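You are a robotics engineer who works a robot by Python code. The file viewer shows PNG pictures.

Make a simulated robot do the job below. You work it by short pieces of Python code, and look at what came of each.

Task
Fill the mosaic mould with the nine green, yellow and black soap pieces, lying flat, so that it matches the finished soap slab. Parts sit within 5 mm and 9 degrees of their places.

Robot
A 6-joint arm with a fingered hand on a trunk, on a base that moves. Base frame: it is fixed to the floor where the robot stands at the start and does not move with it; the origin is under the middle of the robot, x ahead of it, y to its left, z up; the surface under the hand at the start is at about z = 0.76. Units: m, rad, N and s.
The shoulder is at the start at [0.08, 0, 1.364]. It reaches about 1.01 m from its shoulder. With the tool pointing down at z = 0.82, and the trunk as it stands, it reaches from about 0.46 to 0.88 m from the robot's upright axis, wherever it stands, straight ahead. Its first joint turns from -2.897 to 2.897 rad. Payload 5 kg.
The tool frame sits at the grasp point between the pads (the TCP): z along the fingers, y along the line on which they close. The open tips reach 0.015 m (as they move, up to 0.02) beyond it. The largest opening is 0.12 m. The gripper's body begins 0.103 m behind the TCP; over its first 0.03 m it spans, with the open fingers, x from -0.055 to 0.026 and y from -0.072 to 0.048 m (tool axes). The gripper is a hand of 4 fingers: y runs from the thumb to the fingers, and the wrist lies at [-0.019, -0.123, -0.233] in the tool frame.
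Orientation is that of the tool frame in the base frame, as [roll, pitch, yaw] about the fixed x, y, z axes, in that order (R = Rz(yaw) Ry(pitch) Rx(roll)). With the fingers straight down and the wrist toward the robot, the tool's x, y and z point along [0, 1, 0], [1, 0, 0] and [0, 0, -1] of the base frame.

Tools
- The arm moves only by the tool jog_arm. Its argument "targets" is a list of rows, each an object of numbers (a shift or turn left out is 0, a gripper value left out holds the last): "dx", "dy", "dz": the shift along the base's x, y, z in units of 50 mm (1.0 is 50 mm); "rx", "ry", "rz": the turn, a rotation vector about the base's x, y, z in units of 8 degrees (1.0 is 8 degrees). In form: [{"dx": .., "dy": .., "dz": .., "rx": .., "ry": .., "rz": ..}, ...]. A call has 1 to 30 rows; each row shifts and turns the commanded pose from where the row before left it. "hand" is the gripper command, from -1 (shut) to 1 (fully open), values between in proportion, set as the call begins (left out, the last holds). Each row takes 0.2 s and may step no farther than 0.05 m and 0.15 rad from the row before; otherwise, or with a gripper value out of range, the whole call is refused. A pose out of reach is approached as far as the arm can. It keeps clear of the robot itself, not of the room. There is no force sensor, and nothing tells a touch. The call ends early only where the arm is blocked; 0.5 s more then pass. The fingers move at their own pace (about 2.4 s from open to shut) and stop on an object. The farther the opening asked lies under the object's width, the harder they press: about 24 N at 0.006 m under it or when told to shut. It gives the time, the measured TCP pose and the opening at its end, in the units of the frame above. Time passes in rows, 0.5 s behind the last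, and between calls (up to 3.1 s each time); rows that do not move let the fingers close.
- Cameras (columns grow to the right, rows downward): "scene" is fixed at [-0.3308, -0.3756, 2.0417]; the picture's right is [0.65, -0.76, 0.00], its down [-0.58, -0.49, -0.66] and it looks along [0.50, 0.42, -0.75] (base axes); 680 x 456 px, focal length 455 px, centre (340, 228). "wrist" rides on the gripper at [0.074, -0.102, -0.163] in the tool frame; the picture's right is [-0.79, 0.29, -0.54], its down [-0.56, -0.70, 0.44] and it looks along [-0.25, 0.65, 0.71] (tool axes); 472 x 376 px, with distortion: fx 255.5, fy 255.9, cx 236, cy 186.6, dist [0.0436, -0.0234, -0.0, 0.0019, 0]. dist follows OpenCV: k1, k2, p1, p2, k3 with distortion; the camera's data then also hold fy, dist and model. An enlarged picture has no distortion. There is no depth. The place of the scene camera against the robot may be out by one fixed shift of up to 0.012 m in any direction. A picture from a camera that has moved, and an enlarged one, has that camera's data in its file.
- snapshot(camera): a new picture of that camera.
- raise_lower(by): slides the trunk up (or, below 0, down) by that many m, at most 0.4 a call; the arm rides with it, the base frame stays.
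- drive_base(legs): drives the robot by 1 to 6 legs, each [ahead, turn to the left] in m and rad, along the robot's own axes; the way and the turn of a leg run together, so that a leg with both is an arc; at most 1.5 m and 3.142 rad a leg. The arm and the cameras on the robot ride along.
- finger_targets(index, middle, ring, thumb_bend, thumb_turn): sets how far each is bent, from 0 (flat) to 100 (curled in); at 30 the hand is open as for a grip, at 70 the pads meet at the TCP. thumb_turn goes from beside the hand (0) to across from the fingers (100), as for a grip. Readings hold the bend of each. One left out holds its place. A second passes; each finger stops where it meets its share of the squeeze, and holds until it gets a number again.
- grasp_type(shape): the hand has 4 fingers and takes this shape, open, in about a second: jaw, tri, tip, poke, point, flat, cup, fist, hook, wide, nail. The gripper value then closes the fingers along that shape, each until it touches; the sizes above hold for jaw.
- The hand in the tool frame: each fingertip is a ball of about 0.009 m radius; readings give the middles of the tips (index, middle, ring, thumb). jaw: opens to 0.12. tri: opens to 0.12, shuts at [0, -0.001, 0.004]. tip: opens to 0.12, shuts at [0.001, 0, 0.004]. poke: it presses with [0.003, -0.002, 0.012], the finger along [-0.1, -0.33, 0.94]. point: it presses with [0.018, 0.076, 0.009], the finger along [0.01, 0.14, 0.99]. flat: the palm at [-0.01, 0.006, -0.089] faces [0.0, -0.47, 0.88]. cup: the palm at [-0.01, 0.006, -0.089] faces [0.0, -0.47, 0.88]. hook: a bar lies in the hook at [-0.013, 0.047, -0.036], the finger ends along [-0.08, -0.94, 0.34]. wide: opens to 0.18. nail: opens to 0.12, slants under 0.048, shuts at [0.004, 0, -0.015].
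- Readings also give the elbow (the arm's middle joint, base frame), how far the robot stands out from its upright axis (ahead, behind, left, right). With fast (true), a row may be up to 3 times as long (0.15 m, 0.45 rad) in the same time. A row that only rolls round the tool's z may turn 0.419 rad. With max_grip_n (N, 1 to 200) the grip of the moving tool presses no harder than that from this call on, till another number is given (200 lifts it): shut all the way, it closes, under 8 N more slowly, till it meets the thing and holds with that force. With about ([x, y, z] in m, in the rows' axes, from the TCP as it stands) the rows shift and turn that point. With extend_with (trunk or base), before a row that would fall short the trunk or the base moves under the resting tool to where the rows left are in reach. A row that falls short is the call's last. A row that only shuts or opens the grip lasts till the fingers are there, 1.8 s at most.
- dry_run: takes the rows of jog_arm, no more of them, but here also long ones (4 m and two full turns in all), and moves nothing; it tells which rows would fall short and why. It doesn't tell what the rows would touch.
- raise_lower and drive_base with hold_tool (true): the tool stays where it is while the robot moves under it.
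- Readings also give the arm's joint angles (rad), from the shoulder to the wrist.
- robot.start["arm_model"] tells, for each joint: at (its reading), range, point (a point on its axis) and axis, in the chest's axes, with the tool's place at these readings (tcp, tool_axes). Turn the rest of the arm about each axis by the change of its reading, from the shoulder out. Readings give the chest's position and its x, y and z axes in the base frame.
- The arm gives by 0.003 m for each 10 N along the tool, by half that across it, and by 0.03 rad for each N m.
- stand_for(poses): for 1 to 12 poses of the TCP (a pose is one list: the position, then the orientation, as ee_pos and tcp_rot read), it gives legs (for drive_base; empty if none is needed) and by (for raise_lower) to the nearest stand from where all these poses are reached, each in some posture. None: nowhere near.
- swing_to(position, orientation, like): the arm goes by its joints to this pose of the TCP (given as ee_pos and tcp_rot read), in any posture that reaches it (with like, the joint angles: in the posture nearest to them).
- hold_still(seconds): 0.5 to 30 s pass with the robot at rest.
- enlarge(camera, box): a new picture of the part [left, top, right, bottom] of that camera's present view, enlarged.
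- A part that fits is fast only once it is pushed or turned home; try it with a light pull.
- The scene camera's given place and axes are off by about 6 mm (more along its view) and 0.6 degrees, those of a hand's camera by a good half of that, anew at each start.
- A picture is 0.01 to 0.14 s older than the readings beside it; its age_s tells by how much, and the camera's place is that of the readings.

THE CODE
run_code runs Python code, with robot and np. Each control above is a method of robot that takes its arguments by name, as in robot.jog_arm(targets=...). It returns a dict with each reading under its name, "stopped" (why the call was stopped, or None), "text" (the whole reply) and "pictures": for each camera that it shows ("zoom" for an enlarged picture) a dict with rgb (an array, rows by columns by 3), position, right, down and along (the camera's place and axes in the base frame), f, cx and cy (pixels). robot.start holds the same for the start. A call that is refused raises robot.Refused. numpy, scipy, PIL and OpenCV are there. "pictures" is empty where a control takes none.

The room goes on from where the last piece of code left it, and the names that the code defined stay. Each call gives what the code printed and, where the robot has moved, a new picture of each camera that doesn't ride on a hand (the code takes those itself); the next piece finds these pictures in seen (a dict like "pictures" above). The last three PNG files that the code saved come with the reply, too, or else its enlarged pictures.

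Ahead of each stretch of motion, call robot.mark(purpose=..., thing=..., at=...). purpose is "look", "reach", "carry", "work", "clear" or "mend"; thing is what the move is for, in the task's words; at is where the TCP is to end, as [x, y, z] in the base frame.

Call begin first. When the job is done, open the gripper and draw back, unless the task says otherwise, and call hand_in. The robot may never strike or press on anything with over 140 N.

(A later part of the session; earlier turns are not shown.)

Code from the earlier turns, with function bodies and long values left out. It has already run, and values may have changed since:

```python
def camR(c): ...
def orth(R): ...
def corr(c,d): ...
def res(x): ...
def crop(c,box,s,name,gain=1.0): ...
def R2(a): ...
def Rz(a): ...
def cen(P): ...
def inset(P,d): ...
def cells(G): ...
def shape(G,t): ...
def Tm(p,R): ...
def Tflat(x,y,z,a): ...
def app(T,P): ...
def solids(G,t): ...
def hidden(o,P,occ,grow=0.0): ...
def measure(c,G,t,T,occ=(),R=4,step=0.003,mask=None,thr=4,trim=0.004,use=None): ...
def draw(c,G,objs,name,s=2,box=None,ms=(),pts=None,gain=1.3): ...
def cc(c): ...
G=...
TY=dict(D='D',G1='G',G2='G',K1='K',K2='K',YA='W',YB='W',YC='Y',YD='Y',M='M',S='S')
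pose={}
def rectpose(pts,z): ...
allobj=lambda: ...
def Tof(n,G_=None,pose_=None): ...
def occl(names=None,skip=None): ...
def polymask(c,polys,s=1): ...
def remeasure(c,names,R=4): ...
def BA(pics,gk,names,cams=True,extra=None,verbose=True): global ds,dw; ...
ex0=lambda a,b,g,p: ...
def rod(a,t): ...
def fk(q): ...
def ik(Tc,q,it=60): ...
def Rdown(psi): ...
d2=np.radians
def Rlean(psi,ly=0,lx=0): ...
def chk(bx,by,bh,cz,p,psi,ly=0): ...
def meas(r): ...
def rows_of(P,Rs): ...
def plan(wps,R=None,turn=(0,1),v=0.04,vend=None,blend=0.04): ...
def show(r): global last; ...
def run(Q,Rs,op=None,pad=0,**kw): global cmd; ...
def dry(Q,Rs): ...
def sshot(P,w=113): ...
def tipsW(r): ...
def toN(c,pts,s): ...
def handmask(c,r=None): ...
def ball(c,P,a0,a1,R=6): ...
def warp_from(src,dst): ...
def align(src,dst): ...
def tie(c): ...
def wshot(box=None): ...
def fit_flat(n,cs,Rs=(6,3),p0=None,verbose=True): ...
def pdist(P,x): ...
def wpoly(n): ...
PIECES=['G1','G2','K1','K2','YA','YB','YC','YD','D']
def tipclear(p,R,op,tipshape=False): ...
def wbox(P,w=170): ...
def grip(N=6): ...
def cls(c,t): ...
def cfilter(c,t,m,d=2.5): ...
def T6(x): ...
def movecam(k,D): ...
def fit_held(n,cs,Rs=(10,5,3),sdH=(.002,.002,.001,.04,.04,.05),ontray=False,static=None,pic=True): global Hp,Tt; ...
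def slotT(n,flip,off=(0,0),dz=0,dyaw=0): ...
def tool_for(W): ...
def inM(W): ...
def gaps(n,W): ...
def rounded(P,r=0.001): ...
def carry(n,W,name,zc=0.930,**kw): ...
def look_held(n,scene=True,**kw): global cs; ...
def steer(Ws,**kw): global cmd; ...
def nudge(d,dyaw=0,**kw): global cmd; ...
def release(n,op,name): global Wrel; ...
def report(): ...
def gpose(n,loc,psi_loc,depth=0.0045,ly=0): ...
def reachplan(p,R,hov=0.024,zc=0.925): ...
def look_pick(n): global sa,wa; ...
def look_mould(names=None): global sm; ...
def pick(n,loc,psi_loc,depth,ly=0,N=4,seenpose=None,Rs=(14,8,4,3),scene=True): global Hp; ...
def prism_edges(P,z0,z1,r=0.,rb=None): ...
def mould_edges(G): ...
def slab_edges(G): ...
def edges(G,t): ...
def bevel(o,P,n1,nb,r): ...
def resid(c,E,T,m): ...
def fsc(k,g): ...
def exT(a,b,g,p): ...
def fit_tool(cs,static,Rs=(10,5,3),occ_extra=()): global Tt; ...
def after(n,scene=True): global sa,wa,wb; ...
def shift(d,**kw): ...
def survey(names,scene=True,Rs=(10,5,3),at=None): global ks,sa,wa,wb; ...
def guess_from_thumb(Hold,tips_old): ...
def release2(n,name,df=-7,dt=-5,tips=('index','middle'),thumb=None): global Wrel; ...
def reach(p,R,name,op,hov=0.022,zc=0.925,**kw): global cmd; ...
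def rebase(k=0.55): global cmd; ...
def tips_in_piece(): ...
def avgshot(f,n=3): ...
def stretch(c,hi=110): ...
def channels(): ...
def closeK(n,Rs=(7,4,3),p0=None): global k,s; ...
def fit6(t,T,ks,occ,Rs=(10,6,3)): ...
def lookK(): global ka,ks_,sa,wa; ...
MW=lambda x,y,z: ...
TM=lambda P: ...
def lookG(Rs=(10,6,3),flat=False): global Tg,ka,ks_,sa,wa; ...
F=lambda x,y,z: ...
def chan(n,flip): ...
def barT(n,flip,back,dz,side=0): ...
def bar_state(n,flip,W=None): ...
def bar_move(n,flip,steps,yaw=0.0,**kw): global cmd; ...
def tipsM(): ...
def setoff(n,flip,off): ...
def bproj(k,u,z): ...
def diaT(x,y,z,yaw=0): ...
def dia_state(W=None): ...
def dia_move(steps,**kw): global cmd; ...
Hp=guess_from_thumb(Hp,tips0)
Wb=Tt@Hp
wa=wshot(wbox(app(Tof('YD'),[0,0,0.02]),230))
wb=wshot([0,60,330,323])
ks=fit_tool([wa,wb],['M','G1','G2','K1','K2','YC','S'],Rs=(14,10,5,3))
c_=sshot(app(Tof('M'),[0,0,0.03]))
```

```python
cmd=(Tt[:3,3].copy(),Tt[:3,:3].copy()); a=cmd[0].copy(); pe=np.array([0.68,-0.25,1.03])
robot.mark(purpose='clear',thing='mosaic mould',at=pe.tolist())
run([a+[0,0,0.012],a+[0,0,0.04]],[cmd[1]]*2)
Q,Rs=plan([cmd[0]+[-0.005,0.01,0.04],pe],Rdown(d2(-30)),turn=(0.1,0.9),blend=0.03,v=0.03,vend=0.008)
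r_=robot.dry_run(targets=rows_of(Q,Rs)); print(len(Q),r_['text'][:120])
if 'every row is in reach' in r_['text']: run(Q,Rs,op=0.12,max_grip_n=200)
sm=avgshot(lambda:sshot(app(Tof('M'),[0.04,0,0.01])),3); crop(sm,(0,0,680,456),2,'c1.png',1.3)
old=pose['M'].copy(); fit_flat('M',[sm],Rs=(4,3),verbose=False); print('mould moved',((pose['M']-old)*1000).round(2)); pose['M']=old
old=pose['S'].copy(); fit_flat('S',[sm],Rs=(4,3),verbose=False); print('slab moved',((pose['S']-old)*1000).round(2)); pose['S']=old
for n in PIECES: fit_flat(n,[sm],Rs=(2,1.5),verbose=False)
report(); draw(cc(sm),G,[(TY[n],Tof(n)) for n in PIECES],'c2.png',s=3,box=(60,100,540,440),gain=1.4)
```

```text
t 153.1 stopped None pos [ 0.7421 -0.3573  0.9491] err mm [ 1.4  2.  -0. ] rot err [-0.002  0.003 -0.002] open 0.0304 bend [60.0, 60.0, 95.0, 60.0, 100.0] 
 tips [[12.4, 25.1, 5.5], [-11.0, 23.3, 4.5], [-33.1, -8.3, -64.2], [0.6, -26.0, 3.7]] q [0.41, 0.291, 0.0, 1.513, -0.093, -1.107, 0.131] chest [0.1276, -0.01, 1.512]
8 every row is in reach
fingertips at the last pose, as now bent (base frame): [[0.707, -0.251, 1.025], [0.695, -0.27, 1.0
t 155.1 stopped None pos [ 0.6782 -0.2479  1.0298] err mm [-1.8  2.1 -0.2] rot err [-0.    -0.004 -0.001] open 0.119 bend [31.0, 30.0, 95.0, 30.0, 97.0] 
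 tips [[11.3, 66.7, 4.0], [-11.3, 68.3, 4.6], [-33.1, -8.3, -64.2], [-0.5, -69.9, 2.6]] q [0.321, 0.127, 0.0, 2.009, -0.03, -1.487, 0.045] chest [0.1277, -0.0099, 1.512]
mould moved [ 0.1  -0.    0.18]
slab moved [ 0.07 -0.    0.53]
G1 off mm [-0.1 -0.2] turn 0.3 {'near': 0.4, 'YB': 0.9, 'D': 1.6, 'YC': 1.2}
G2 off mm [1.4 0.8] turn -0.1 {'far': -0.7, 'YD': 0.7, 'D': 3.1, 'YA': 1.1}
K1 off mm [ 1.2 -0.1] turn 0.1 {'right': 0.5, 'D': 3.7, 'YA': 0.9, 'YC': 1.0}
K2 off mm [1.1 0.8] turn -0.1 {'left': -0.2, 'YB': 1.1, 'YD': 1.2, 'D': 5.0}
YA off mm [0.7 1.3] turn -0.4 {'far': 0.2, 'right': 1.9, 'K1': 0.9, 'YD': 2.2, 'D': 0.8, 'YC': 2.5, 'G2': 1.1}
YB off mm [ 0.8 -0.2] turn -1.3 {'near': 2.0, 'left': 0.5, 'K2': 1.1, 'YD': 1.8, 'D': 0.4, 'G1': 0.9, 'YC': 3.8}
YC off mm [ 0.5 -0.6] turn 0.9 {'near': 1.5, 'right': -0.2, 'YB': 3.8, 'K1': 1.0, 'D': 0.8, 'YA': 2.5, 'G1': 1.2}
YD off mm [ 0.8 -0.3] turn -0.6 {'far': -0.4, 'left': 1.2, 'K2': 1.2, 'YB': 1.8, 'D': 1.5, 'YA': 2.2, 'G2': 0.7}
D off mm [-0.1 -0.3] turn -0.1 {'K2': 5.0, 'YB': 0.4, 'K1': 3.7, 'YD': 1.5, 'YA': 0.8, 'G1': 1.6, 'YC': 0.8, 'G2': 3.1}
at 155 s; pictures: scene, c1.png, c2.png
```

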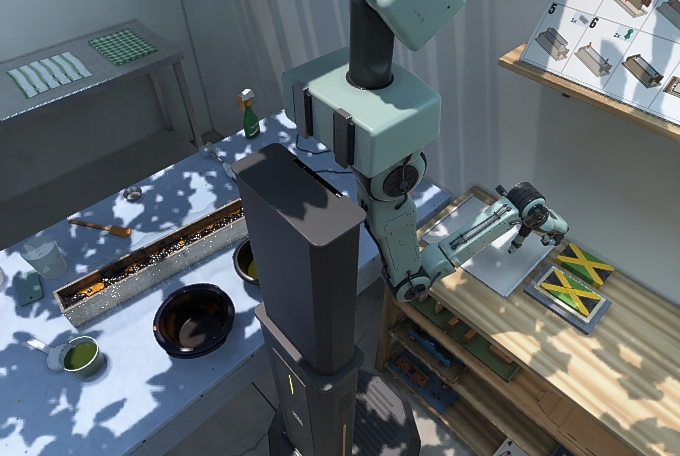

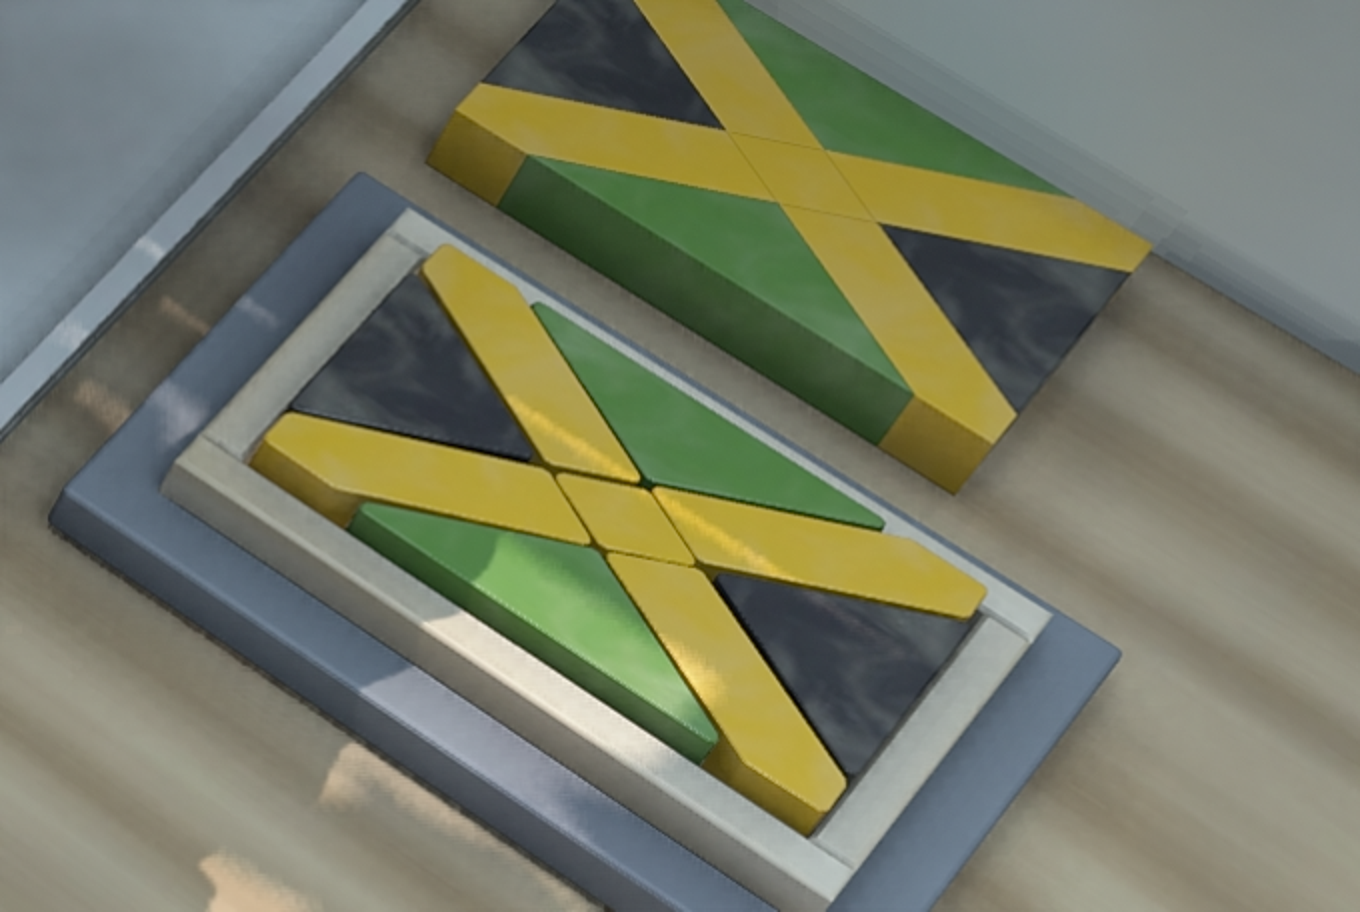

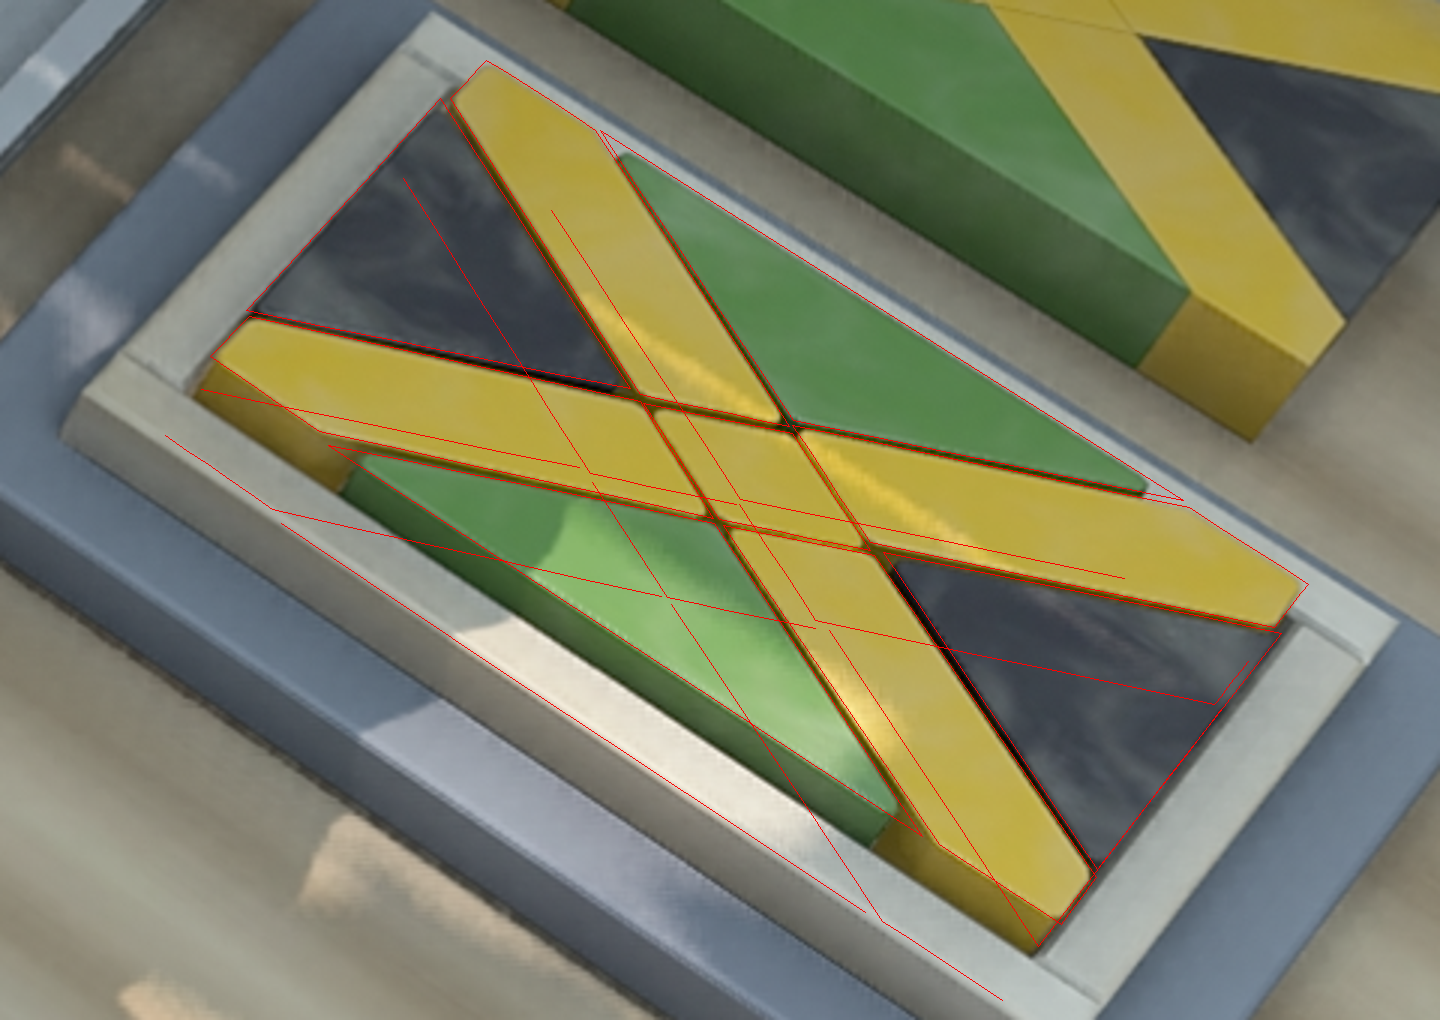

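Request:
hand_in()

```text
Handed in.
```

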